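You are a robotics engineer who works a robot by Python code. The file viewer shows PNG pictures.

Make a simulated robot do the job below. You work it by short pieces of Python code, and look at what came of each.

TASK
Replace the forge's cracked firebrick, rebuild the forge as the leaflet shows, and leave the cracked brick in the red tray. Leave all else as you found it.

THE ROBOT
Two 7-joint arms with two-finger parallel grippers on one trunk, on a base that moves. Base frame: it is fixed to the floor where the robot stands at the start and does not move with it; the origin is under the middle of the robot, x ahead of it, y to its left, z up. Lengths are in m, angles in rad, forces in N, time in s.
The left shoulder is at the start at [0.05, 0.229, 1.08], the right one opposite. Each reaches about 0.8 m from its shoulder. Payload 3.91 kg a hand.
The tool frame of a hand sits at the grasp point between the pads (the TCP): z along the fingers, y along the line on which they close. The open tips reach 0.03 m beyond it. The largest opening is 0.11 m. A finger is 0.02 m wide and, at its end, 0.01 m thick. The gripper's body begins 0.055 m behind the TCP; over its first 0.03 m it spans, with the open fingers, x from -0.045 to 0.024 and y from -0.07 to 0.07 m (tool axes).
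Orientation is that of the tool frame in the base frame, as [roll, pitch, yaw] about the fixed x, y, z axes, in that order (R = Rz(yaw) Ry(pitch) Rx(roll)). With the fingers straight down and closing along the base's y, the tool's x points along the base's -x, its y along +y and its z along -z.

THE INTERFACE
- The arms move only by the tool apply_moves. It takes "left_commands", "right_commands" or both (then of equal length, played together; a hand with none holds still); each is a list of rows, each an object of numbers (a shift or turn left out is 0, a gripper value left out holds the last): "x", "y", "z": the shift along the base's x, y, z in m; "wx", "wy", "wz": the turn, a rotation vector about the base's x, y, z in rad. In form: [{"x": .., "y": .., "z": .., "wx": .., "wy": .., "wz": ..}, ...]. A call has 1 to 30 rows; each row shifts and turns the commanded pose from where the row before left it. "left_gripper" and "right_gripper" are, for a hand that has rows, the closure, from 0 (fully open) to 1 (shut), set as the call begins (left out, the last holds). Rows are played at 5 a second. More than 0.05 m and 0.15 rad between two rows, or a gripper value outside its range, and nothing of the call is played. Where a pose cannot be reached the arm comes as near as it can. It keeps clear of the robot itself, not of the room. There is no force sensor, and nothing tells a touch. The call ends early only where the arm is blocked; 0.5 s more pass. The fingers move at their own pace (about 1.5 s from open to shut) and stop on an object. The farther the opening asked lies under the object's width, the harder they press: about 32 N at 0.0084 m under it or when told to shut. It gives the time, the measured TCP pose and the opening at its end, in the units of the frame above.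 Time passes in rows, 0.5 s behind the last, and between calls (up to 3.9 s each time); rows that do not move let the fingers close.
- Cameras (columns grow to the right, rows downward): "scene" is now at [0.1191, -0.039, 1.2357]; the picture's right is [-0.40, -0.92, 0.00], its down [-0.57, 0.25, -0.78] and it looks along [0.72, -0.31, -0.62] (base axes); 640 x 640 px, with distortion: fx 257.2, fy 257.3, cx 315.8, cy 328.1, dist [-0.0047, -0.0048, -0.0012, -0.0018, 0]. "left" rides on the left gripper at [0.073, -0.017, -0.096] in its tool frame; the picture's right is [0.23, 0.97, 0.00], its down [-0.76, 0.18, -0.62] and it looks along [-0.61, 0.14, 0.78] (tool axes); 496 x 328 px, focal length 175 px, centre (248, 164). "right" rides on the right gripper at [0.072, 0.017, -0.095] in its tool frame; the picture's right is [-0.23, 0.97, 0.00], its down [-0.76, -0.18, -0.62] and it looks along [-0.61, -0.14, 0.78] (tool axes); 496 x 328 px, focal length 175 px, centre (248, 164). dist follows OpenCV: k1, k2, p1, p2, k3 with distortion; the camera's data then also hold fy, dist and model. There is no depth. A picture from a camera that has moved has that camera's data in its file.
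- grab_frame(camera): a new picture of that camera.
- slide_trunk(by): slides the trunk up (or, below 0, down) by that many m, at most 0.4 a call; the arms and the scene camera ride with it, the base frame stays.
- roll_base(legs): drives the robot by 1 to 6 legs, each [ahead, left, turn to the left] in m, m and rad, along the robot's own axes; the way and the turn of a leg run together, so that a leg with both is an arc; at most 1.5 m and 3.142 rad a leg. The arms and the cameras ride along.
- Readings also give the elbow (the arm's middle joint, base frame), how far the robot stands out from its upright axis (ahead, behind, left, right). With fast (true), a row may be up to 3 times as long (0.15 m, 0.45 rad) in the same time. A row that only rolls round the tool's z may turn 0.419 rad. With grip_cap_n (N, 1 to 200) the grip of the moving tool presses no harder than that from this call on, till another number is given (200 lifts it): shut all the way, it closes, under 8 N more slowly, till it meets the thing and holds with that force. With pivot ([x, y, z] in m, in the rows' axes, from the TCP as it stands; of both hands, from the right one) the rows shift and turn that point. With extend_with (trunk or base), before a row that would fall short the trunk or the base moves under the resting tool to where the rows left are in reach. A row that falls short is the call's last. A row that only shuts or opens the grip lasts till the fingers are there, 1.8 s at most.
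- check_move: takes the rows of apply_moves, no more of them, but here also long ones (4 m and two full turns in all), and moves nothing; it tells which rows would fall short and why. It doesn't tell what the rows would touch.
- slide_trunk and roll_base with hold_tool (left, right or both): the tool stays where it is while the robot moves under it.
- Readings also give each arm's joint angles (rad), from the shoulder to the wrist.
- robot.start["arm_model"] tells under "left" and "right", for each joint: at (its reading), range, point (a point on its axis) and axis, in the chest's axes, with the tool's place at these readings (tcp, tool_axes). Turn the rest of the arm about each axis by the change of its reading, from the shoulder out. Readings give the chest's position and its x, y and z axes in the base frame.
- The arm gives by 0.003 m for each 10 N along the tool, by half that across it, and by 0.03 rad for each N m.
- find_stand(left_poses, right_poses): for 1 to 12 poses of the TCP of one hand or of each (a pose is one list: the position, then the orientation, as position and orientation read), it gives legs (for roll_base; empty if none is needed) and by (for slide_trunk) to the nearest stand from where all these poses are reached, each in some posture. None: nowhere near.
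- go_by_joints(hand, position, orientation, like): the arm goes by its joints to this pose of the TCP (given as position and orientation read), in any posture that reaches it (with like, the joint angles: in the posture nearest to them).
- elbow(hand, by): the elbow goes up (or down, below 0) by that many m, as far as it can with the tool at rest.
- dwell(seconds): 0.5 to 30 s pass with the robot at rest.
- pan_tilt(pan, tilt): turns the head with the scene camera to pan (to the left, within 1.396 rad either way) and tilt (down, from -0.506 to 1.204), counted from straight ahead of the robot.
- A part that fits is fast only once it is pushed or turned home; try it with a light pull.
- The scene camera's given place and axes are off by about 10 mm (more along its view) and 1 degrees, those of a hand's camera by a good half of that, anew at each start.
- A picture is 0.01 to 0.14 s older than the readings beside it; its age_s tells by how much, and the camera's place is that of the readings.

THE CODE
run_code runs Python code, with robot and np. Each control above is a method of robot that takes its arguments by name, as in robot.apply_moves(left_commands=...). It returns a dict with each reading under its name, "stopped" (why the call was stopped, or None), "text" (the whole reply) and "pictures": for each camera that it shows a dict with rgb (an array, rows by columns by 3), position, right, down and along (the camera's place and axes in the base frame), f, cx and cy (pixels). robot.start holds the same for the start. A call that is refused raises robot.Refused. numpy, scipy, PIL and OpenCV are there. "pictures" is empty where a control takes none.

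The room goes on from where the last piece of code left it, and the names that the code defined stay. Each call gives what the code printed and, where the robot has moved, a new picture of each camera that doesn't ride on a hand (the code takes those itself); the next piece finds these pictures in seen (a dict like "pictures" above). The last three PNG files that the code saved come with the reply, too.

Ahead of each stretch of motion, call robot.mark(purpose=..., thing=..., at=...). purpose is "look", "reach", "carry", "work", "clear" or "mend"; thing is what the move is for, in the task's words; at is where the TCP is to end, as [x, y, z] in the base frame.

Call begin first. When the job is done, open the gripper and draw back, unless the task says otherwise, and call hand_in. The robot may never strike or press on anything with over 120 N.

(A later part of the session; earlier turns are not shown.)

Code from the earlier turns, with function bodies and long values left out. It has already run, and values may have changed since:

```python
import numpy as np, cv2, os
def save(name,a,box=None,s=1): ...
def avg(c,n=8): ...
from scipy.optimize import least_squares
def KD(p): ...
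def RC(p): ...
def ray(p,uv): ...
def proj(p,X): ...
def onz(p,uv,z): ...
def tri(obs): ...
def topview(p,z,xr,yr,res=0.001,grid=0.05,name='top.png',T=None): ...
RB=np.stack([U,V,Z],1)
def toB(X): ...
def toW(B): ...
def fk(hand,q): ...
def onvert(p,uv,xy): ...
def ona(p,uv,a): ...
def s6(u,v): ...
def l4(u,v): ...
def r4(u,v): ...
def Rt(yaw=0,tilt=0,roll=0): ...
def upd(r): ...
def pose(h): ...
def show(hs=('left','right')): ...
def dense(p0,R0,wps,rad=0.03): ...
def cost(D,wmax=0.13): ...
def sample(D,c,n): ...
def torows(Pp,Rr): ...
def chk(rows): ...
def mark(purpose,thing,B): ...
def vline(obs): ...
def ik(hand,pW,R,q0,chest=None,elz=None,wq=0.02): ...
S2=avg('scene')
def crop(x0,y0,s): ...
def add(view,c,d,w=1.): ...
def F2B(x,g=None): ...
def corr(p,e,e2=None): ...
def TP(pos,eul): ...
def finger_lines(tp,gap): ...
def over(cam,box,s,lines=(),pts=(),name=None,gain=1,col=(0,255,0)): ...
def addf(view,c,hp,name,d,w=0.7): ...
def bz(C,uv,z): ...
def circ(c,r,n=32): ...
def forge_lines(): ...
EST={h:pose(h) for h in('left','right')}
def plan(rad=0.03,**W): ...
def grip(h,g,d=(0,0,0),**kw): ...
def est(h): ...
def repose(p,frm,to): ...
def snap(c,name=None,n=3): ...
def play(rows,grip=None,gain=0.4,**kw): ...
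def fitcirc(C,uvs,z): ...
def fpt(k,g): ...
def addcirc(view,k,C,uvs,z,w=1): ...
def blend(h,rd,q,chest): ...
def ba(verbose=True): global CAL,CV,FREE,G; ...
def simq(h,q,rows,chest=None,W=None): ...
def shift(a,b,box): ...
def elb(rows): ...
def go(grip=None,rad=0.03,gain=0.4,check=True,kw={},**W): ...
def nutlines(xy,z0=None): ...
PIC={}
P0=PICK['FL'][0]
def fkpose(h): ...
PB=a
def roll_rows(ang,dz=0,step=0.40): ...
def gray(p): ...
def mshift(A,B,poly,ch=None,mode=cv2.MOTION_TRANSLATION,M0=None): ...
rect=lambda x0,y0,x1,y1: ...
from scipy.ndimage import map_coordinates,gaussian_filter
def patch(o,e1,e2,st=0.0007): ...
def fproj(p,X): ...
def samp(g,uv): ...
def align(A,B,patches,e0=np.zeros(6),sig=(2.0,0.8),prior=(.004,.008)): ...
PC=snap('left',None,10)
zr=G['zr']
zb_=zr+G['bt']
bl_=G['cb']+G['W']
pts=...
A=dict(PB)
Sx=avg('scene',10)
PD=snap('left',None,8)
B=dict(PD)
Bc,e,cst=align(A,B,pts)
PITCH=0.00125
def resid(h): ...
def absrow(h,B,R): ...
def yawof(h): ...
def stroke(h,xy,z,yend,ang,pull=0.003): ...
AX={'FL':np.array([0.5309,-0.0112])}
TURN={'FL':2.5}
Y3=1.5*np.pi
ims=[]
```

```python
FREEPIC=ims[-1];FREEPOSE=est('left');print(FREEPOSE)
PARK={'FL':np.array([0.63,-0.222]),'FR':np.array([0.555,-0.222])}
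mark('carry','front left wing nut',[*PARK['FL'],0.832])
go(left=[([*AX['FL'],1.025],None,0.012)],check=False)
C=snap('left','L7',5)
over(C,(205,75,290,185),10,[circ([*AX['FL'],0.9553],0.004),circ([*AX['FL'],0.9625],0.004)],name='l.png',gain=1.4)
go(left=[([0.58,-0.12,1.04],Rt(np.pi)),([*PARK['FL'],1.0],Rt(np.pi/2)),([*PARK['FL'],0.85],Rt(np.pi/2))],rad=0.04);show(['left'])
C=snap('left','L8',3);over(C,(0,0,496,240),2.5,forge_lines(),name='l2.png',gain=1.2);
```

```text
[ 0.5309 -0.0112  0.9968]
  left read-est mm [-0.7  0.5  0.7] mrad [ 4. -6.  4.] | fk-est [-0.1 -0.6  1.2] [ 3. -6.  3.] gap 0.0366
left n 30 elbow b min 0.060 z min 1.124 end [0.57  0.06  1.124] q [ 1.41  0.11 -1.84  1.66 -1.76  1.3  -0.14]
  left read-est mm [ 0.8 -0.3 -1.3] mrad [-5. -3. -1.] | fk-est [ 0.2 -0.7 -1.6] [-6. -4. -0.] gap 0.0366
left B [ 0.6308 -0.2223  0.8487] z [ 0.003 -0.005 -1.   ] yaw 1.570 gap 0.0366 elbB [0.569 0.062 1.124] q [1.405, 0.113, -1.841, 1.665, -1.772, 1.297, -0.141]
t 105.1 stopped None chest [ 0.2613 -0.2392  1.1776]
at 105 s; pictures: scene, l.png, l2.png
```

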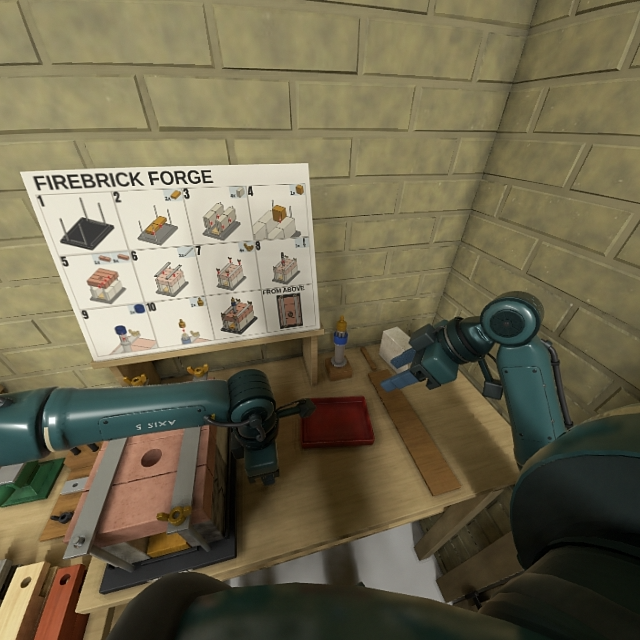

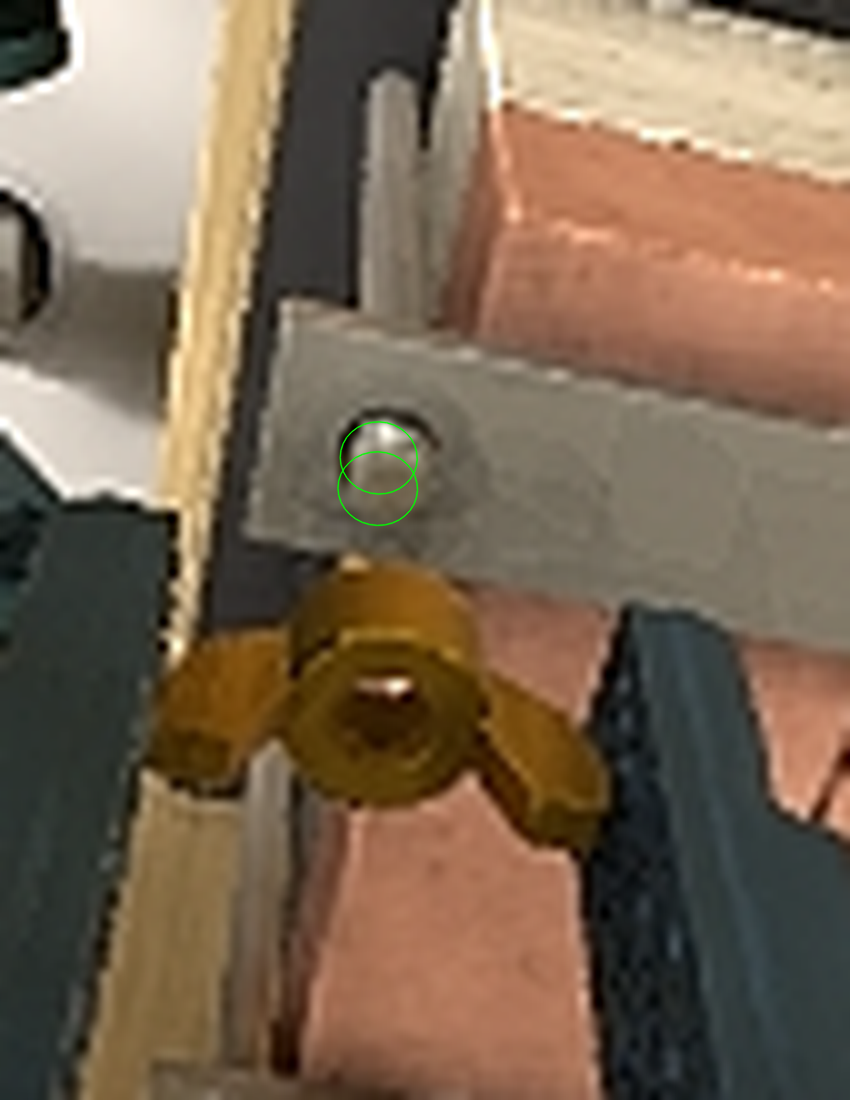

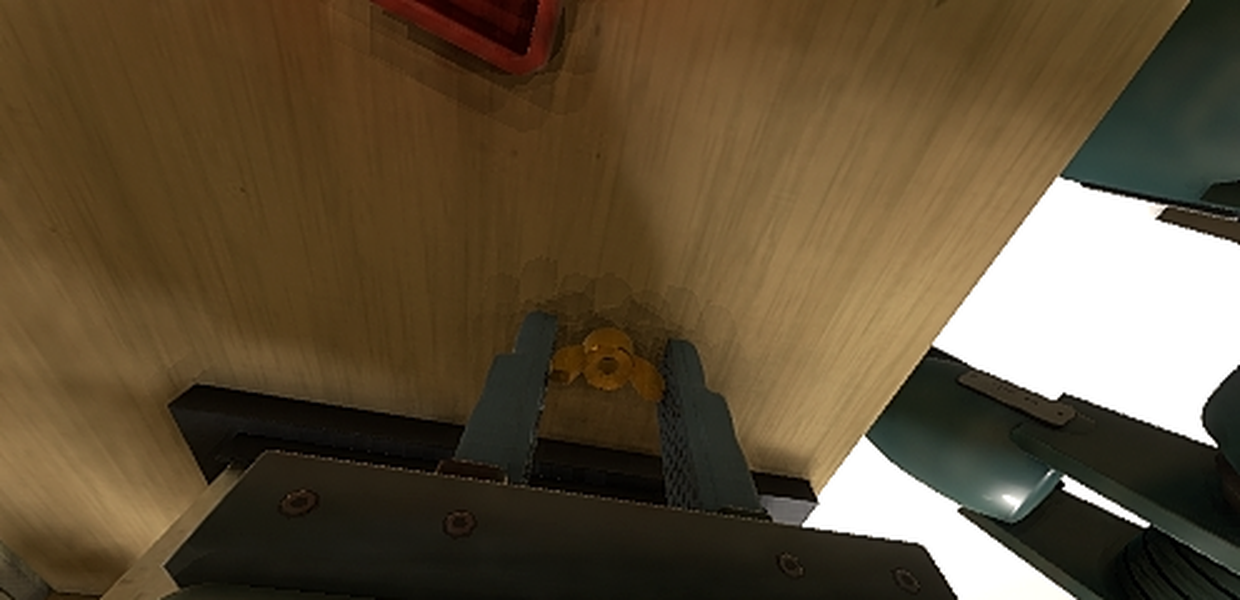

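```python
go(left=[([*PARK['FL'],0.8322],Rt(np.pi/2),0.008)],check=False,gain=0)
a=snap('left');PARKZ={'FL':est('left')[2]}
mark('clear','front left wing nut',[*PARK['FL'],1.0])
grip('left',0.048,gain=0.3);b=PIC['FLpark']=snap('left','L9')
mark('reach','front right wing nut',[0.532,-0.12,0.988])
go(left=[([*PARK['FL'],1.025],Rt(np.pi/2)),([0.5318,-0.1195,1.025],Rt(0))],rad=0.04);show(['left'])
C=snap('left','L10',5)
save('l.png',np.hstack([over(x,(205,105,290,185),7,gain=1.8) for x in(a,b)]))
over(C,(205,85,290,165),12,nutlines([0.5318,-0.1195]),name='l2.png',gain=1.3);
```

```text
left read-est mm [0.6 0.6 1. ] mrad [-2.  4. -1.] | fk-est [ 0.8  0.5 -0.1] [-1.  4.  1.] gap 0.0366
  left read-est mm [0.5 0.7 0.7] mrad [-2.  4. -1.] | fk-est [ 0.4  0.4 -1. ] [-3.  4.  1.] gap 0.0474
left n 19 elbow b min 0.060 z min 1.120 end [0.519 0.18  1.201] q [ 1.65  0.54 -1.5   2.3  -1.45  1.61 -1.55]
  left read-est mm [-1.   0.7  1.9] mrad [-4. -3. -3.] | fk-est [-0.6  0.1  0.5] [-4. -3. -3.] gap 0.0474
left B [ 0.5308 -0.1188  1.0269] z [ 0.003 -0.004 -1.   ] yaw -0.003 gap 0.0474 elbB [0.517 0.182 1.2  ] q [1.641, 0.543, -1.489, 2.304, -1.45, 1.614, -1.55]
t 111.0 stopped None chest [ 0.2612 -0.2393  1.1773]
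at 111 s; pictures: scene, l.png, l2.png
```

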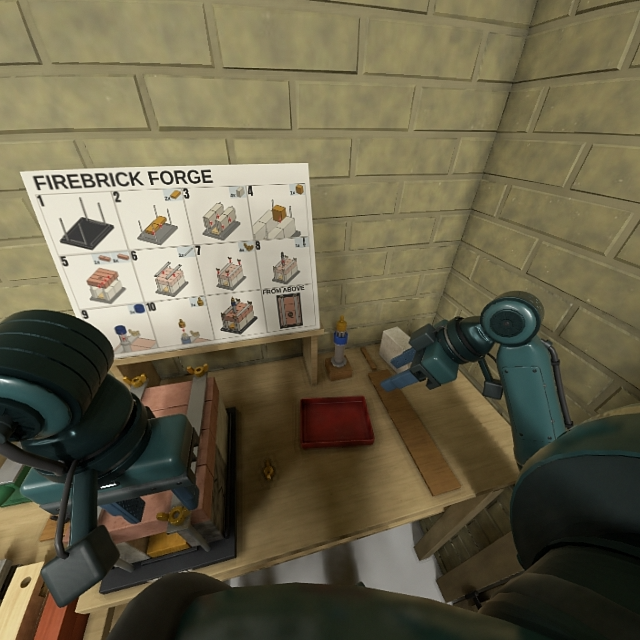

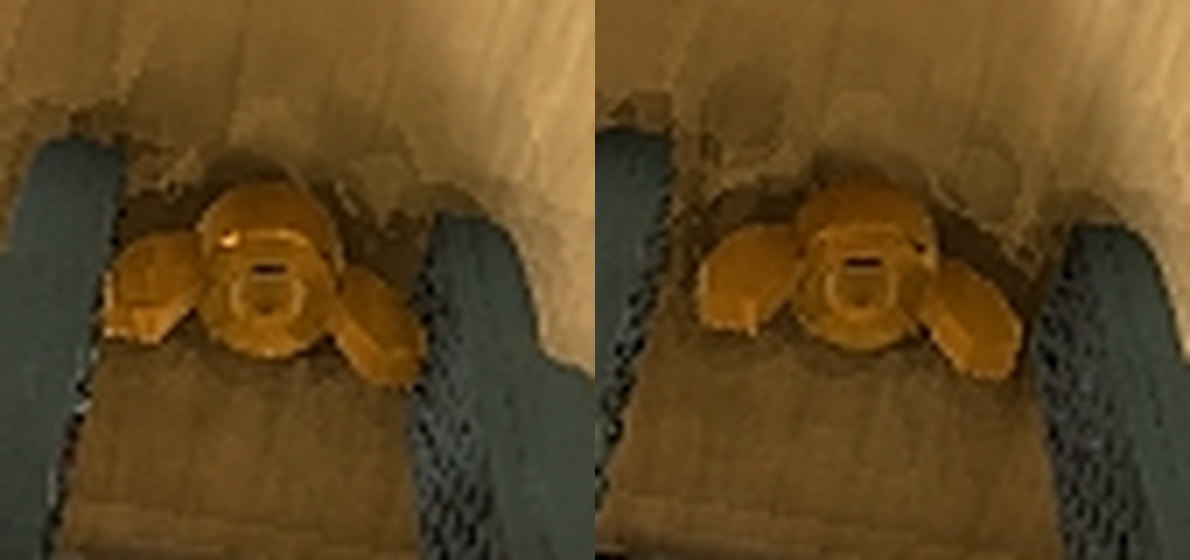

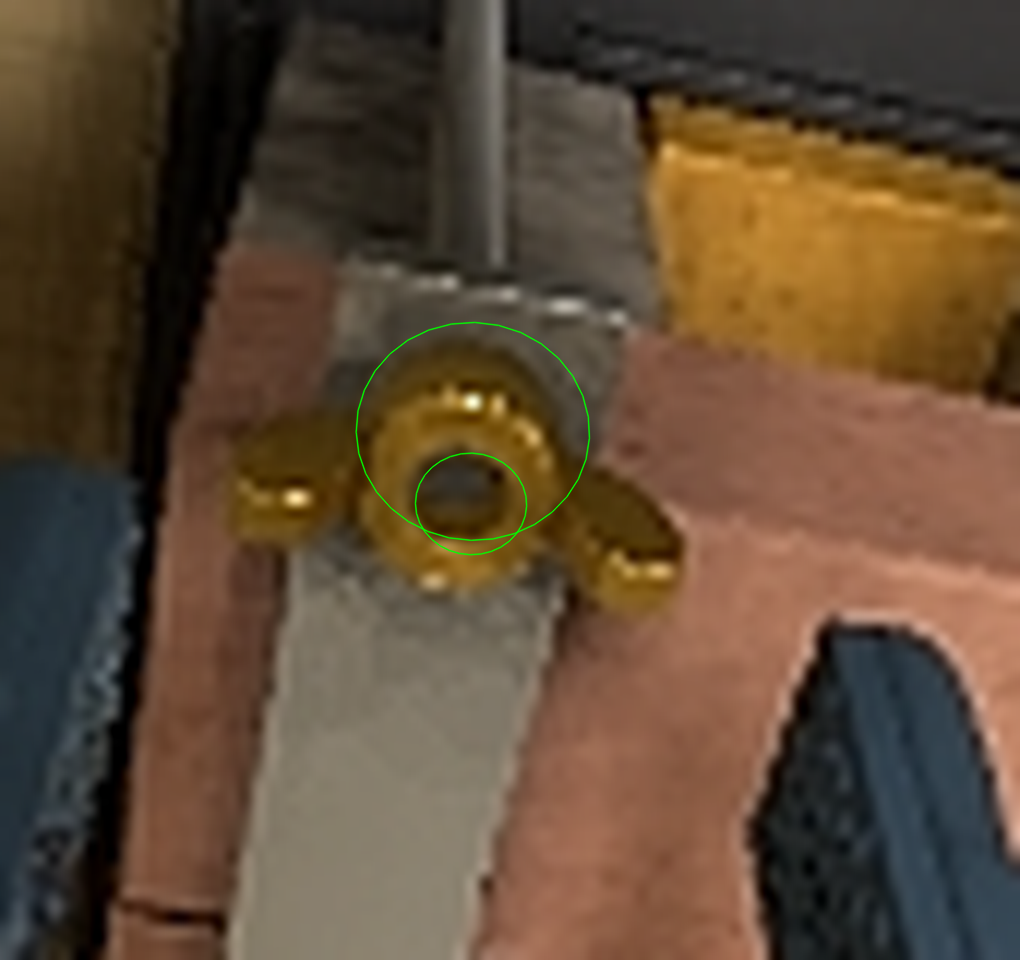

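```python
X=bz(C,crop(205,85,12)(462,490),0.9685);print(X);AX['FR']=X[:2]+[0.0003,0]
ZG=0.9878
go(left=[([*AX['FR'],ZG],Rt(0),0.014)],check=False)
grip('left',0,gain=0);PIC['FR0']=snap('left');r0=resid('left')
mark('work','front right wing nut',[*AX['FR'],ZG+0.008])
YE=4.3
play(dict(left=[dict(z=0.001)]+roll_rows(YE,PITCH*YE/2/np.pi,0.35)),gain=0);TURN['FR']=YE/2/np.pi;show(['left']);print(resid('left')-r0)
a=snap('left')
save('l.png',np.hstack([over(x,(205,105,290,185),7,gain=1.5) for x in(PIC['FR0'],a)]))
```

```text
[ 0.5305 -0.1205  0.9685]
  left read-est mm [-0.8  0.2 -0.3] mrad [-3. -3.  0.] | fk-est [-0.4 -0.2 -2.1] [-2. -3.  1.] gap 0.0474
  left read-est mm [-0.5 -0.3  1.4] mrad [ 6. -3.  2.] | fk-est [-0.7  0.1 -0.6] [ 8. -3.  0.] gap 0.0366
  left read-est mm [2.3 2.  0.7] mrad [ 5. -5.  9.] | fk-est [1.9 1.2 1.4] [ 5. -8.  9.] gap 0.0366
left B [ 0.533  -0.1185  0.9898] z [ 0.003  0.004 -1.   ] yaw -1.974 gap 0.0366 elbB [0.518 0.183 1.184] q [1.602, 0.538, -1.593, 2.309, -1.562, 1.553, 2.766]
t 116.3 stopped None chest [ 0.2619 -0.2412  1.179 ]
[0.0027 0.0016 0.0009]
at 116 s; pictures: scene, l.png
```

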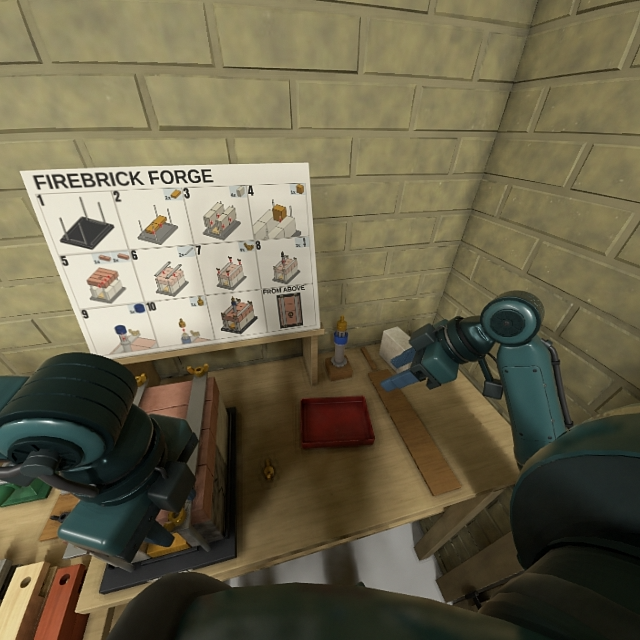

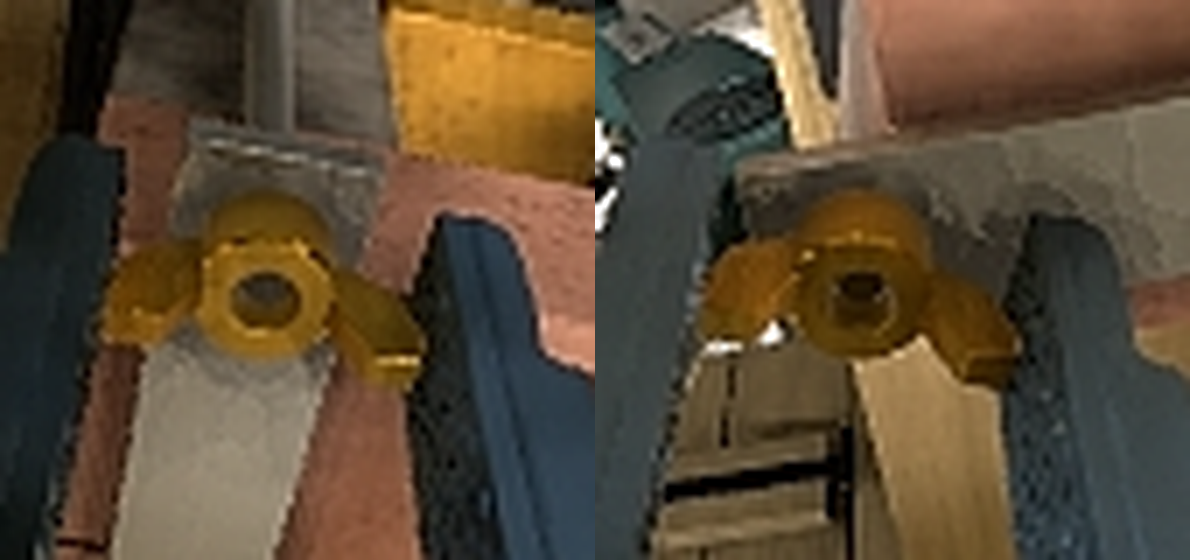

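```python
AX['FR']=np.array([0.5317,-0.1203]);ims=[]
for i in range(6):
    pull=0.003 if TURN['FR']+0.75>3.9 else 0.0005
    d=stroke('left',AX['FR'],ZG+PITCH*TURN['FR'],YE,Y3,pull);TURN['FR']+=0.75
    print('turns',round(TURN['FR'],2),'held back mm',round(-d*1e3,1));ims.append(snap('left'))
    if pull>0.002: break
save('l.png',np.hstack([over(x,(215,110,280,180),5,gain=1.6) for x in ims]))
```

```text
left read-est mm [-0.3 -0.5  3. ] mrad [-2. -4. -0.] | fk-est [ 0.3 -0.2  2.7] [-3. -4.  2.] gap 0.0472
  left read-est mm [-0.6 -0.9  0.8] mrad [-3. -3. -5.] | fk-est [ 0.2 -0.2 -1.3] [-2. -4. -3.] gap 0.0472
  left read-est mm [1.1 1.7 1.3] mrad [3. 3. 5.] | fk-est [ 0.4  0.2 -0.8] [3. 5. 3.] gap 0.0169
  left read-est mm [0.8 0.5 0.4] mrad [ 4. -1.  3.] | fk-est [0.4 0.  2.4] [ 3. -2.  5.] gap 0.0168
turns 1.43 held back mm -1.5
  left read-est mm [1.  0.3 1.4] mrad [ 4. -1.  3.] | fk-est [ 0.2 -0.5  2.9] [ 3. -2.  1.] gap 0.0479
  left read-est mm [0.5 0.6 0.3] mrad [ 2. -1. -2.] | fk-est [-0.4  0.1  2. ] [ 2.  1. -1.] gap 0.0479
  left read-est mm [0.6 0.6 0.9] mrad [5. 2. 1.] | fk-est [ 0.1 -0.1  2.5] [5. 2. 1.] gap 0.0364
  left read-est mm [ 1.1  0.3 -0. ] mrad [ 1. -4.  5.] | fk-est [ 0.5 -0.   0.1] [ 3. -4.  9.] gap 0.0364
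turns 2.18 held back mm 1.8
  left read-est mm [-0.1  0.6 -0.2] mrad [ 2. -4. -0.] | fk-est [ 0.6 -0.3 -0.2] [ 1. -4.  1.] gap 0.0473
  left read-est mm [-0.3  0.7  0. ] mrad [-3.  2. -0.] | fk-est [ 0.1  0.3 -0.7] [-1.  1.  1.] gap 0.0473
  left read-est mm [-0.1  0.8  0.1] mrad [-0.  1. -0.] | fk-est [ 0.4  0.  -0.8] [-0. -0.  0.] gap 0.0169
  left read-est mm [0.1 2.  0.4] mrad [ 3. -2.  6.] | fk-est [ 0.3 -0.1 -0.4] [ 4. -2.  6.] gap 0.0169
turns 2.93 held back mm -0.4
  left read-est mm [-0.8 -0.7  2.4] mrad [ 3. -2.  6.] | fk-est [-0.3 -1.   0.9] [ 2. -0.  6.] gap 0.048
  left read-est mm [-0.9 -0.3  2.1] mrad [ 1.  0. -2.] | fk-est [-0.4 -0.6  0.8] [-1.  2. -0.] gap 0.048
  left read-est mm [2.  0.6 1.3] mrad [-1.  2.  3.] | fk-est [0.  0.  0.1] [-1.  2.  1.] gap 0.0361
  left read-est mm [ 1.2  0.1 -0.5] mrad [-1.  1. -0.] | fk-est [ 0.4  0.4 -0.8] [1. 1. 1.] gap 0.0361
turns 3.68 held back mm 1.3
  left read-est mm [ 1.3  0.1 -0. ] mrad [-1.  1.  2.] | fk-est [ 0.4  0.4 -0.3] [1. 1. 1.] gap 0.0476
  left read-est mm [-0.9 -0.5  0.2] mrad [-3. -4. -3.] | fk-est [-0.3 -0.2  0.3] [-1. -2. -3.] gap 0.0476
  left read-est mm [-0.7  0.1  0.1] mrad [-2. -3.  2.] | fk-est [ 0.2  0.5 -0.2] [-1. -2.  3.] gap 0.0169
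  left read-est mm [-1.8  1.3  1. ] mrad [ 1. -7.  1.] | fk-est [-0.   0.4  0.8] [ 1. -6.  2.] gap 0.0168
turns 4.43 held back mm -0.9
at 155 s; pictures: scene, l.png
```

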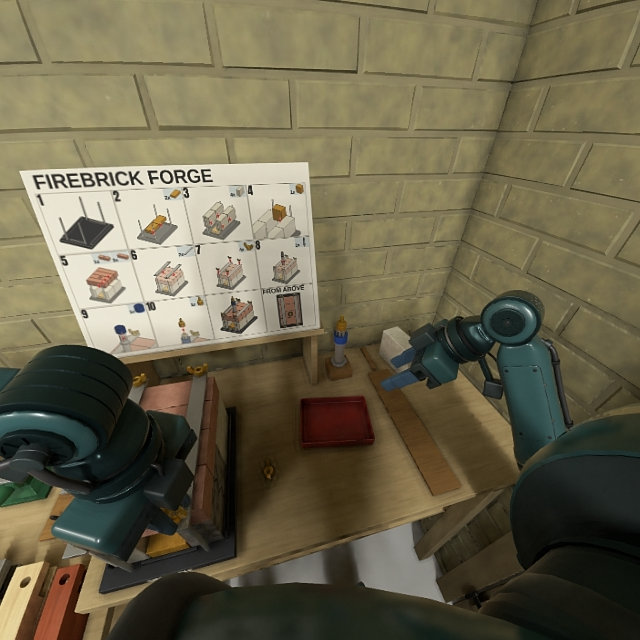

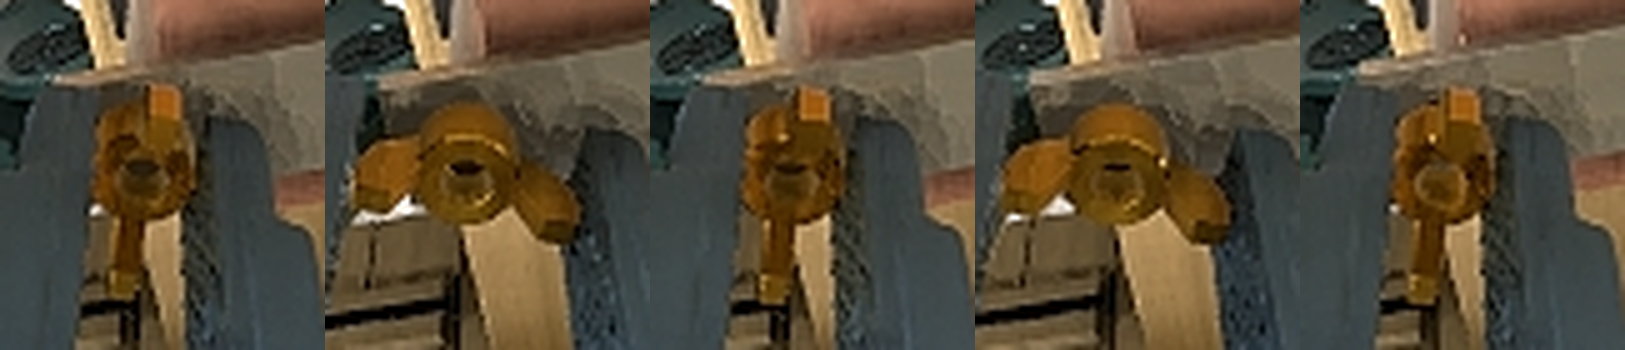

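```python
mark('carry','front right wing nut',[*PARK['FR'],0.831])
go(left=[([*AX['FR'],1.015],None,0.008)],check=False)
C=snap('left','L11',4)
go(left=[([0.545,-0.17,1.025],Rt(3.0)),([*PARK['FR'],0.99],Rt(np.pi/2)),([*PARK['FR'],0.85],Rt(np.pi/2)),([*PARK['FR'],0.8312],Rt(np.pi/2),0.008)],rad=0.03,gain=0);show(['left'])
a=snap('left');PARKZ['FR']=est('left')[2]
save('l.png',np.hstack([over(x,(205,85,290,185),7,gain=1.6) for x in(C,a)]))
```

```text
left read-est mm [0.9 1.3 1.3] mrad [ 1. -7.  1.] | fk-est [0.5 0.1 0.8] [ 2. -6.  1.] gap 0.0168
left n 29 elbow b min 0.070 z min 1.095 end [0.561 0.07  1.095] q [ 1.32  0.15 -1.86  1.89 -1.92  1.35  0.08]
  left read-est mm [ 0.6  1.7 -1.1] mrad [-5.  2.  5.] | fk-est [ 0.9 -0.3  1. ] [-5.  3.  6.] gap 0.0168
left B [ 0.5556 -0.2203  0.8301] z [-0.002 -0.005 -1.   ] yaw 1.576 gap 0.0168 elbB [0.56  0.073 1.09 ] q [1.307, 0.15, -1.854, 1.892, -1.925, 1.354, 0.08]
t 161.8 stopped None chest [ 0.2618 -0.2391  1.1778]
at 162 s; pictures: scene, l.png
```

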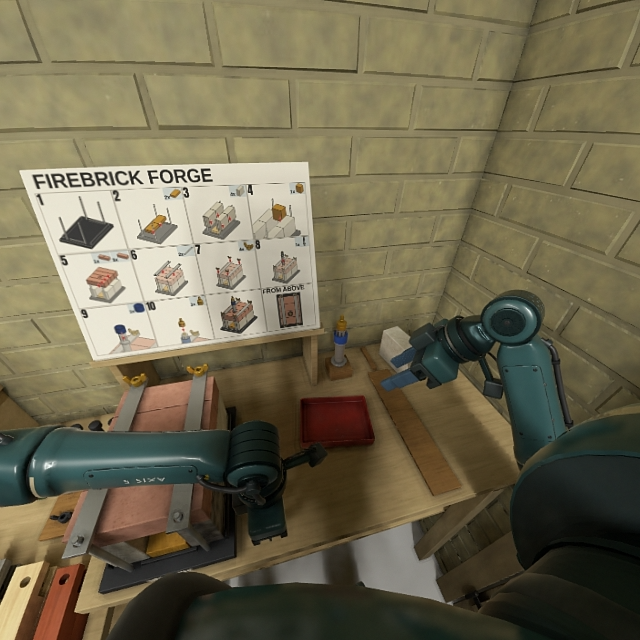

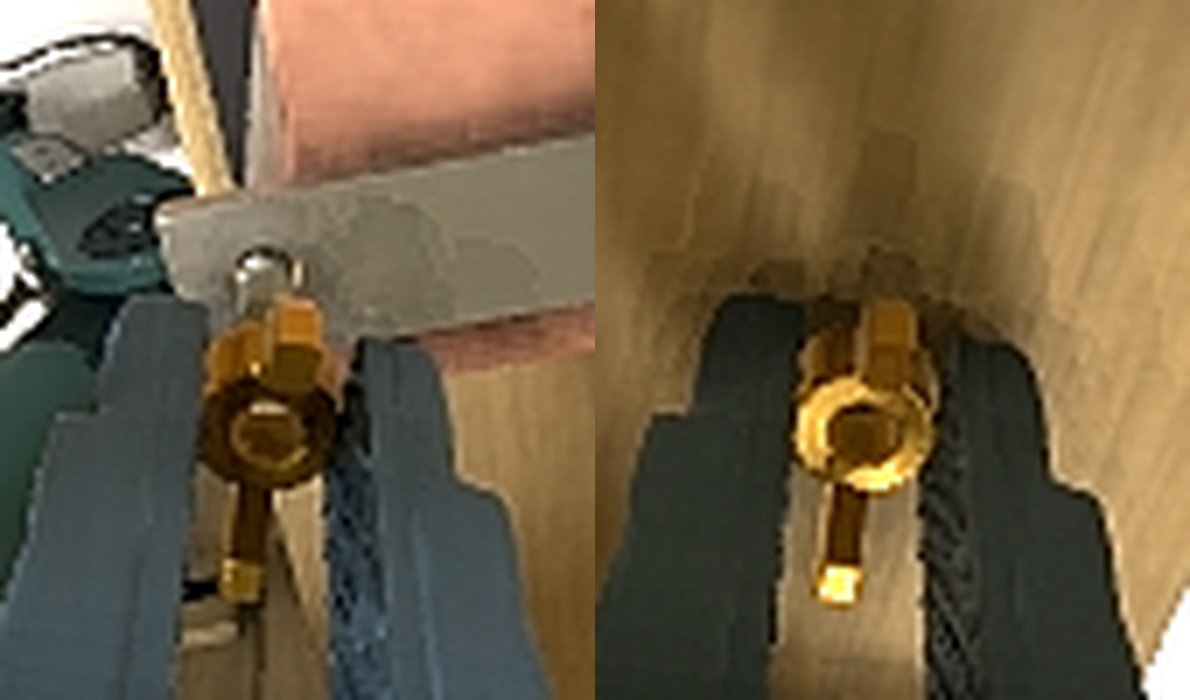

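```python
def handpts(h,gap):
    s=-1 if h=='left' else 1;P_=[]
    def box(x0,x1,y0,y1,z0,z1,n=5): return np.array(np.meshgrid(np.linspace(x0,x1,n),np.linspace(y0,y1,n),np.linspace(z0,z1,n))).reshape(3,-1).T
    for sg in(1,-1):
        P_+=[box(-.01,.01,sg*gap/2,sg*(gap/2+.01),.005,.03,6),box(-.011,.011,sg*gap/2,sg*(gap/2+.016),-.055,.005,9)]
    P_+=[box(-.024,.024,-.07,.07,-.085,-.055),box(-.045,0,-.028,.028,-.1,-.055),box(-.028,.028,-.066,.066,-.115,-.085),box(.053,.098,s*.017-.022,s*.017+.022,-.13,-.082),box(-.042,.042,-.042,.042,-.235,-.115)]
    return np.vstack(P_)
def leafclear(h,B,R,gap):
    X=toB(toW(B)+R.apply(handpts(h,gap)));X=X[(X[:,1]>-0.385)&(X[:,1]<0.075)]
    d1=np.where(X[:,2]>=1.0,(0.805+0.327*(X[:,2]-1.0)-X[:,0])*0.95,np.hypot(np.maximum(0.805-X[:,0],0),np.maximum(0.983-X[:,2],0)))
    return round(d1.min(),4),round(X[:,2].min(),4)
TILT=0.70
def backpose(xy,yaw,back=0.,dz=0.):
    R=Rt(yaw,TILT);z=RB.T@R.as_matrix()[:,2];return np.array([*xy,0.973+dz])-(0.0195+back)*z,R
AX['BR']=np.array([0.7741,-0.1189]);AX['BL']=np.array([0.7733,-0.0098])
for y in(-0.75,0,0.75): print(y,leafclear('left',*backpose(AX['BR'],y),0.045))
mark('clear','front right wing nut',[*PARK['FR'],1.0])
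grip('left',0.047,gain=0.3);PIC['FRpark']=snap('left','L12')
B,R=backpose(AX['BR'],0,0.04)
mark('reach','back right wing nut',backpose(AX['BR'],0)[0])
go(left=[([*PARK['FR'],1.03],Rt(np.pi/2)),([0.66,-0.15,1.05],Rt(0.3,0.45)),(B,R)],rad=0.04);show(['left'])
C=snap('left','L13',5)
sh=[[[0.805,b_,z_] for b_ in(-0.25,0.0)] for z_ in(0.983,0.999)]
over(C,(140,60,360,220),6,nutlines(AX['BR'])+sh+forge_lines()[3:5],name='l.png',gain=1.3);
```

```text
-0.75 (np.float64(0.0049), np.float64(0.9585))
0 (np.float64(0.0202), np.float64(0.9585))
0.75 (np.float64(0.0049), np.float64(0.9585))
  left read-est mm [ 0.4  1.5 -1.2] mrad [2. 2. 4.] | fk-est [ 0.5 -0.5  0.9] [4. 1. 6.] gap 0.0469
left n 20 elbow b min 0.070 z min 1.100 end [0.528 0.165 1.215] q [ 1.71  0.48 -1.77  2.01 -2.23  1.3  -1.63]
  left read-est mm [ 1.3  0.6 -0.3] mrad [ 1. -1.  0.] | fk-est [ 1.  -0.5  0.4] [ 1. -1.  1.] gap 0.0469
left B [ 0.737  -0.1183  1.0182] z [ 0.645  0.001 -0.764] yaw 0.000 gap 0.0469 elbB [0.528 0.166 1.21 ] q [1.705, 0.476, -1.761, 2.009, -2.227, 1.3, -1.635]
t 167.0 stopped None chest [ 0.2615 -0.2402  1.1784]
at 167 s; pictures: scene, l.png
```

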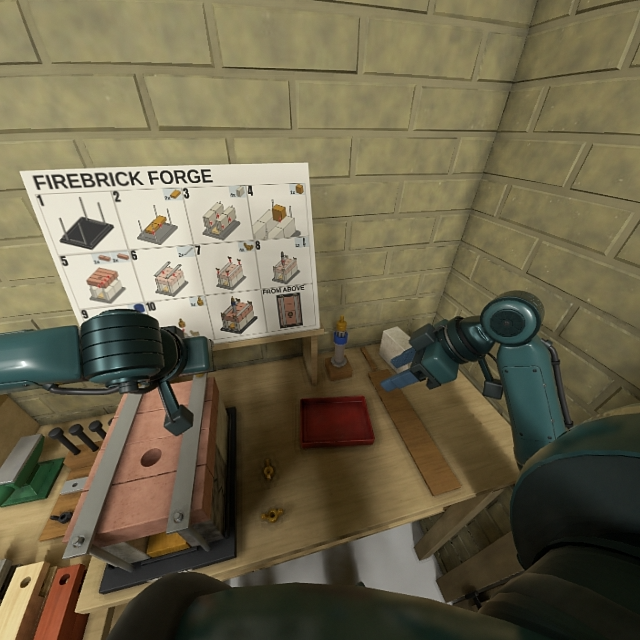

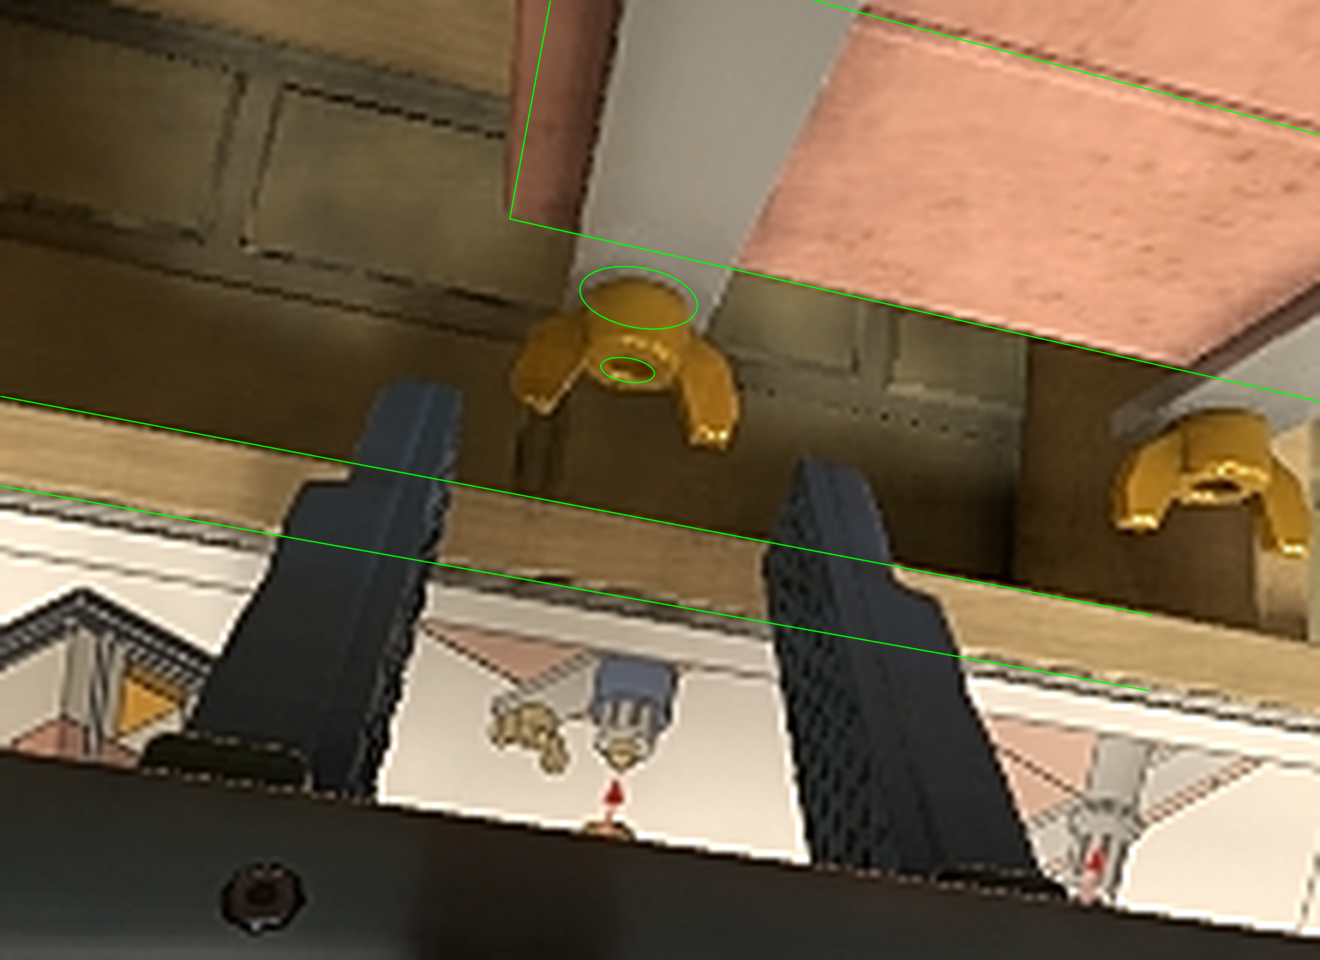

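```python
def arc(xy,y0,y1,dz=0.):
    n=max(2,int(np.ceil(abs(y1-y0)/0.12)));return [(*backpose(xy,y,0,dz),0.02) for y in np.linspace(y0,y1,n+1)[1:]]
YA=0.73
def slacken(k):
    xy=AX[k];ims=[]
    go(left=[(*backpose(xy,0),0.014)],check=False)
    grip('left',0,gain=0);ims.append(snap('left'))
    mark('work','back %s wing nut'%dict(L='left',R='right')[k[1]],backpose(xy,YA)[0])
    go(left=arc(xy,0,YA),rad=0.0,gain=0);ims.append(snap('left'))
    grip('left',0.046,gain=0.3)
    go(left=arc(xy,YA,-YA-0.03),rad=0.0,gain=0.4);ims.append(snap('left'))
    grip('left',0,gain=0)
    go(left=arc(xy,-YA-0.03,YA,0.0003),rad=0.0,gain=0);ims.append(snap('left'))
    return ims
ims=slacken('BR');show(['left'])
save('l.png',np.vstack([np.hstack([over(x,(190,100,305,200),6,gain=1.5) for x in ims[i:i+2]]) for i in(0,2)]))
```

```text
left read-est mm [-0.8  0.3 -0.1] mrad [0. 0. 4.] | fk-est [-0.1 -0.2  0.4] [ 1. -1.  4.] gap 0.0469
  left read-est mm [ 0.   1.5 -0.6] mrad [ 2.  1. -4.] | fk-est [-0.3  0.4 -0. ] [ 2. -0. -2.] gap 0.0362
left n 8 elbow b min 0.070 z min 1.183 end [0.572 0.07  1.183] q [ 1.6   0.14 -1.74  1.61 -2.18  1.72 -1.12]
  left read-est mm [-0.6 -0.4  0.7] mrad [ 2.  0. -4.] | fk-est [-0.5 -0.4  0.2] [ 2.  0. -2.] gap 0.0362
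  left read-est mm [-1.5  0.7 -0. ] mrad [ 3.  2. -1.] | fk-est [-1.4 -0.5  0. ] [ 1.  1. -0.] gap 0.0456
left n 13 elbow b min 0.075 z min 1.185 end [0.497 0.205 1.204] q [ 1.69  0.64 -1.87  1.82 -1.77  0.66 -2.78]
  left read-est mm [0.1 0.5 1.5] mrad [-2. -1. -1.] | fk-est [0.6 0.1 0.7] [-0.  0. -1.] gap 0.0456
  left read-est mm [ 1.3 -0.5  0.2] mrad [-1. -1. -0.] | fk-est [1.4 0.2 1.2] [ 0. -2. -1.] gap 0.0168
left n 13 elbow b min 0.068 z min 1.190 end [0.573 0.068 1.19 ] q [ 1.62  0.14 -1.76  1.6  -2.15  1.7  -1.11]
  left read-est mm [0.5 0.1 1.3] mrad [-0. -4.  2.] | fk-est [0.6 0.6 0.9] [ 0. -5.  4.] gap 0.0165
left B [ 0.7653 -0.1272  0.9895] z [ 0.482  0.431 -0.763] yaw 0.732 gap 0.0165 elbB [0.573 0.068 1.189] q [1.616, 0.138, -1.761, 1.607, -2.161, 1.707, -1.101]
t 178.8 stopped None chest [ 0.2619 -0.2404  1.1781]
at 179 s; pictures: scene, l.png
```

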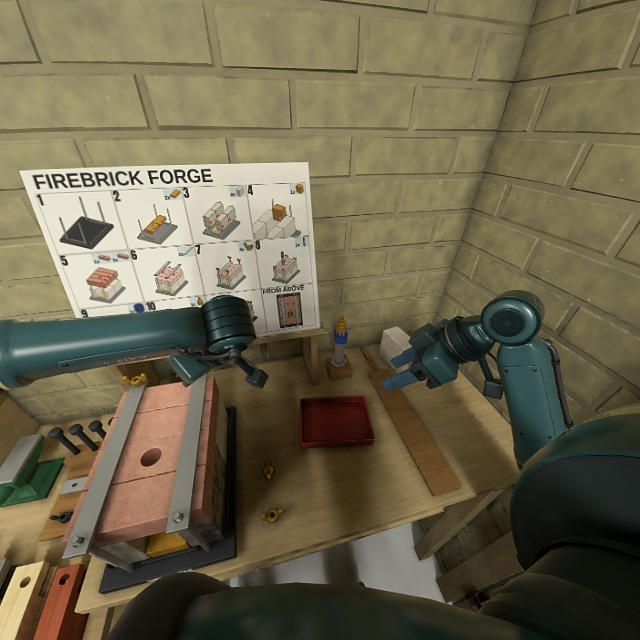

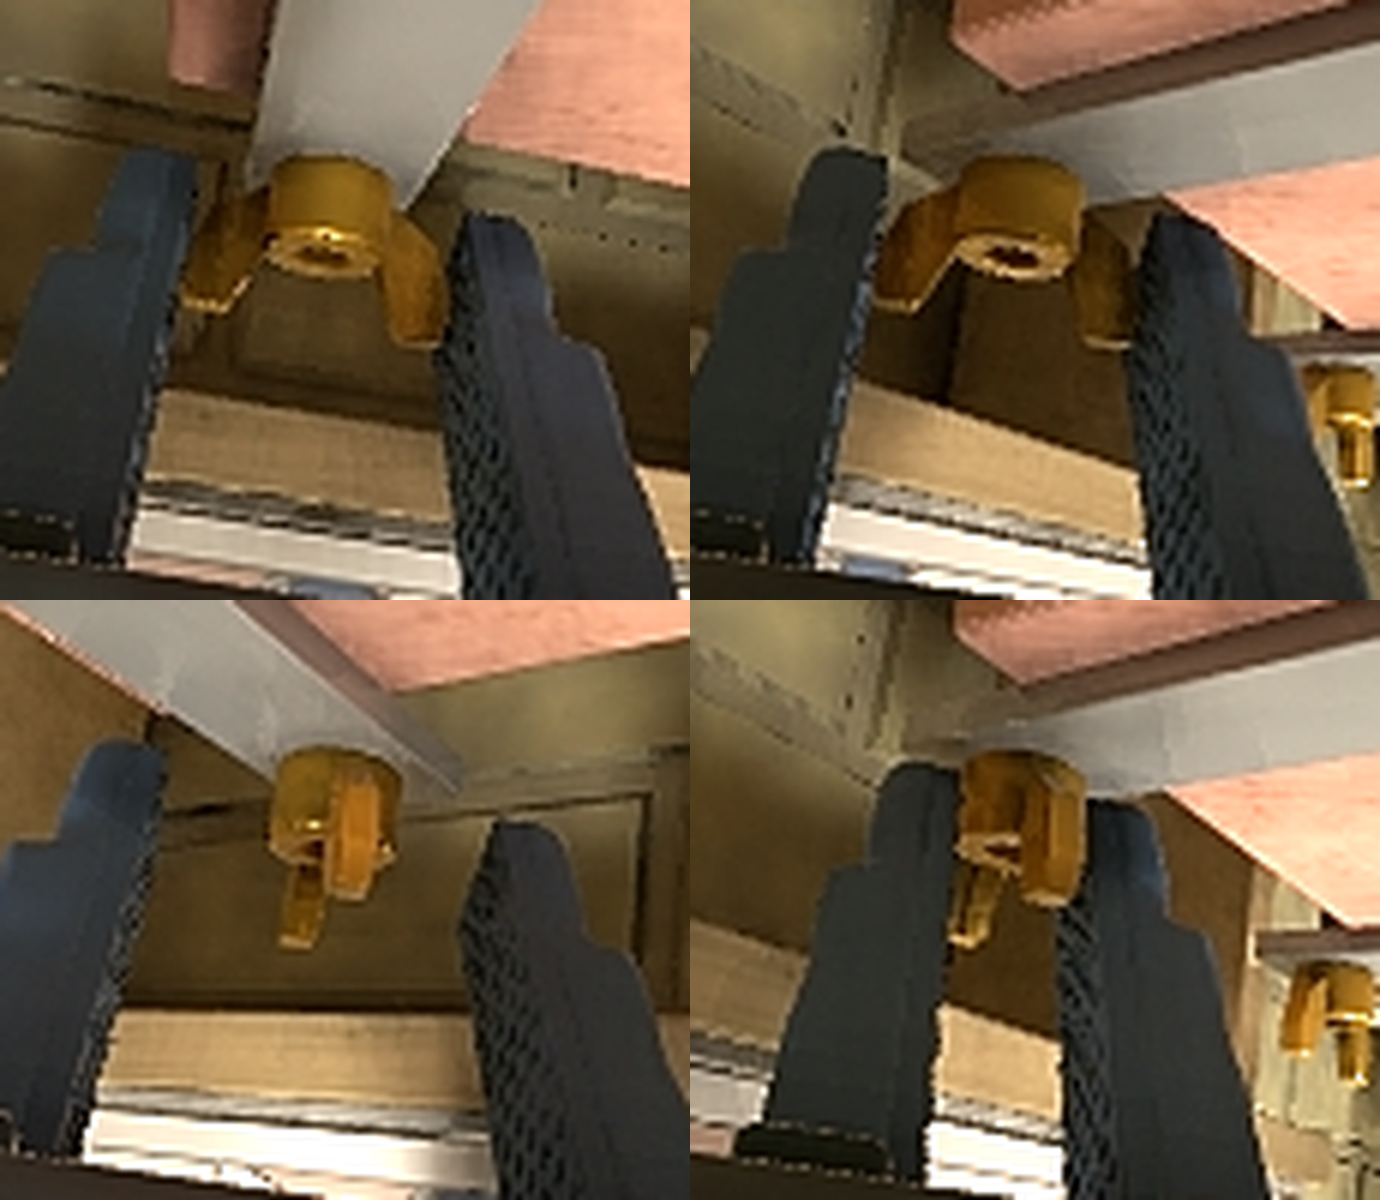

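```python
PIC['BRslack']=ims[-1]
mark('reach','back left wing nut',backpose(AX['BL'],0)[0])
grip('left',0.047,gain=0.3)
go(left=[(*backpose(AX['BR'],YA,0.042),0.02),(*backpose(AX['BL'],0,0.042),0.03)],rad=0.015);show(['left'])
C=snap('left','L14',4)
over(C,(140,60,360,220),5,nutlines(AX['BL']),name='l.png',gain=1.3)
rows=plan(rad=0,left=[(*backpose(AX['BL'],0),0.02)]+arc(AX['BL'],0,YA)+arc(AX['BL'],YA,-YA-0.03));elb(rows);print(chk(rows))
```

```text
left read-est mm [-0.7 -1.2 -0.1] mrad [3. 4. 1.] | fk-est [-0.4 -0.8  0.9] [3. 4. 1.] gap 0.0473
left n 9 elbow b min 0.063 z min 1.191 end [0.455 0.242 1.209] q [ 1.73  0.82 -1.79  2.09 -2.21  1.15 -1.86]
  left read-est mm [ 0.3  0.2 -0.7] mrad [-0. -0.  1.] | fk-est [-0.9 -0.4  0.5] [-0. -2. -1.] gap 0.0473
left B [ 0.734  -0.0096  1.0193] z [ 0.644  0.    -0.765] yaw 0.001 gap 0.0473 elbB [0.452 0.244 1.21 ] q [1.726, 0.827, -1.794, 2.098, -2.21, 1.148, -1.859]
t 181.7 stopped None chest [ 0.2618 -0.2403  1.1781]
left n 21 elbow b min 0.167 z min 1.188 end [0.442 0.252 1.198] q [ 1.69  0.87 -1.87  1.92 -1.71  0.65 -2.94]
left hand would fall short: row 20 (row 20: joint 7 at its end (1 is at the shoulder); short by 0.001 m and 0.052 rad; another posture of the arm reaches the last pose; with extend_with the robot looks for a place from which the rows are in reach)
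at 182 s; pictures: scene, l.png
```

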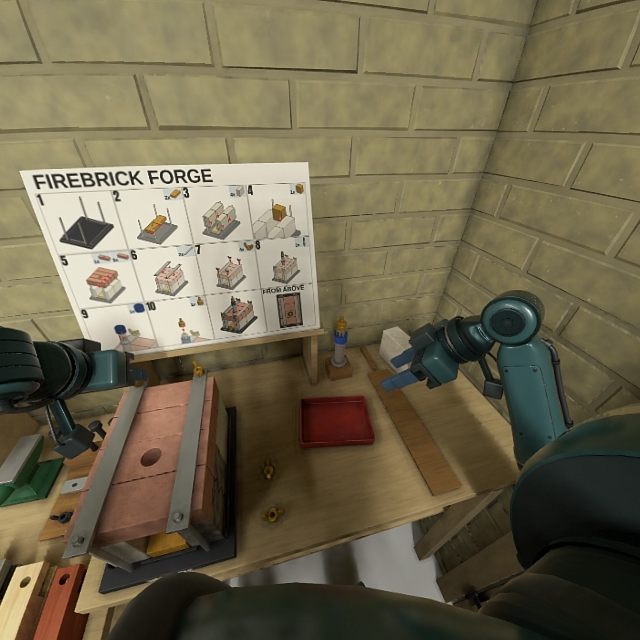

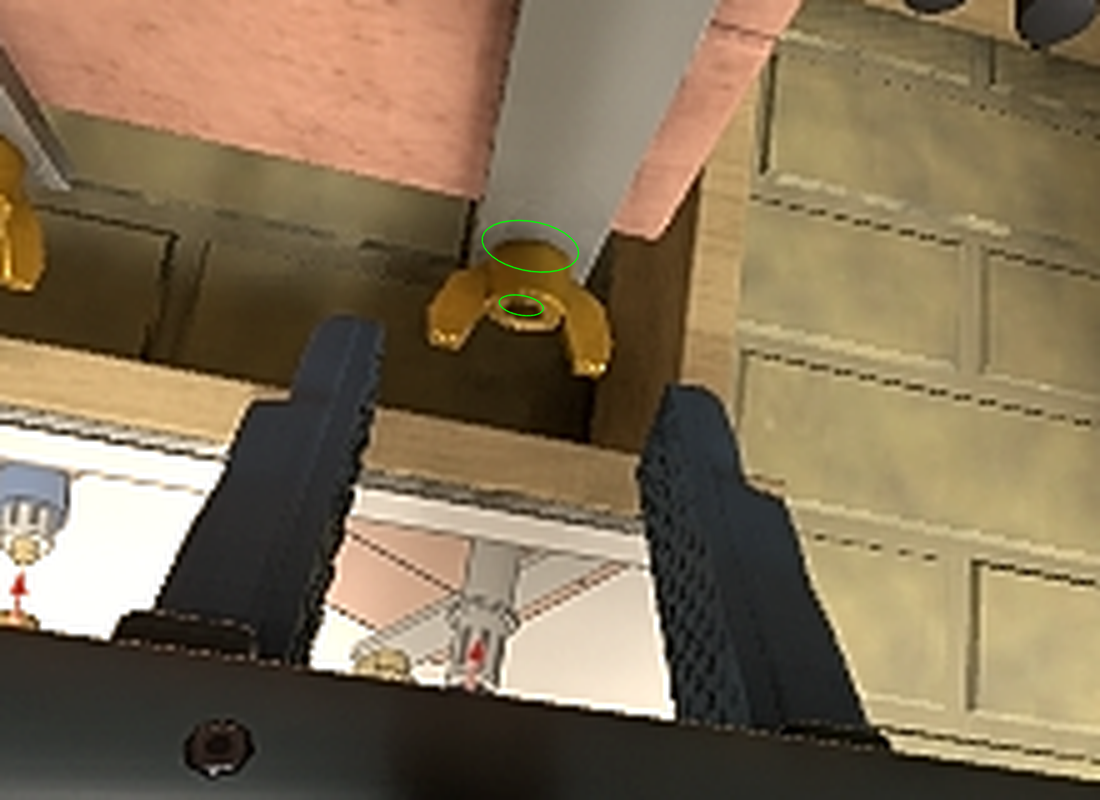

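```python
xy=AX['BL'];ims=[];YB=-0.62
go(left=[(*backpose(xy,0),0.014)],check=False)
grip('left',0,gain=0);ims.append(snap('left'))
mark('work','back left wing nut',backpose(xy,YA)[0])
go(left=arc(xy,0,YA),rad=0.0,gain=0);ims.append(snap('left'))
grip('left',0.046,gain=0.3)
go(left=arc(xy,YA,YB),rad=0.0,gain=0.4);ims.append(snap('left'))
grip('left',0,gain=0)
go(left=arc(xy,YB,YA,0.0003),rad=0.0,gain=0);ims.append(snap('left'));PIC['BLslack']=ims[-1]
save('l.png',np.vstack([np.hstack([over(x,(190,100,305,200),5,gain=1.5) for x in ims[i:i+2]]) for i in(0,2)]))
```

```text
left read-est mm [-0.4 -0.6 -1.7] mrad [-1. -1.  2.] | fk-est [-0.6 -0.5 -0.4] [-0.  1.  3.] gap 0.0473
  left read-est mm [ 0.2  1.2 -0.1] mrad [-0.  2. -3.] | fk-est [ 0.2 -0.   1.1] [ 1. -2. -3.] gap 0.0364
left n 8 elbow b min 0.161 z min 1.187 end [0.533 0.161 1.187] q [ 1.61  0.46 -1.76  1.78 -2.24  1.63 -1.23]
  left read-est mm [-0.2  1.  -1.5] mrad [-5.  4. -4.] | fk-est [ 0.  -0.7 -0.5] [-5.  4. -2.] gap 0.0364
  left read-est mm [ 1.3  1.6 -1.5] mrad [-4.  5.  1.] | fk-est [ 0.5  0.7 -0.5] [-4.  4. -0.] gap 0.0457
left n 12 elbow b min 0.165 z min 1.191 end [0.438 0.255 1.201] q [ 1.71  0.89 -1.89  1.84 -1.69  0.66 -2.92]
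  left read-est mm [-0.3  1.1 -0.3] mrad [-5. -2.  1.] | fk-est [ 0.9  0.7 -0.2] [-5. -3.  1.] gap 0.0457
  left read-est mm [-0.3  0.7 -0. ] mrad [-3. -1.  1.] | fk-est [ 0.5  0.5 -0.7] [-4. -1.  3.] gap 0.0164
left n 12 elbow b min 0.161 z min 1.188 end [0.533 0.161 1.188] q [ 1.62  0.46 -1.77  1.78 -2.23  1.62 -1.22]
  left read-est mm [0.  0.2 0.4] mrad [-2. -3. -5.] | fk-est [0.6 0.4 0.3] [-2. -3. -4.] gap 0.0162
at 193 s; pictures: scene, l.png
```

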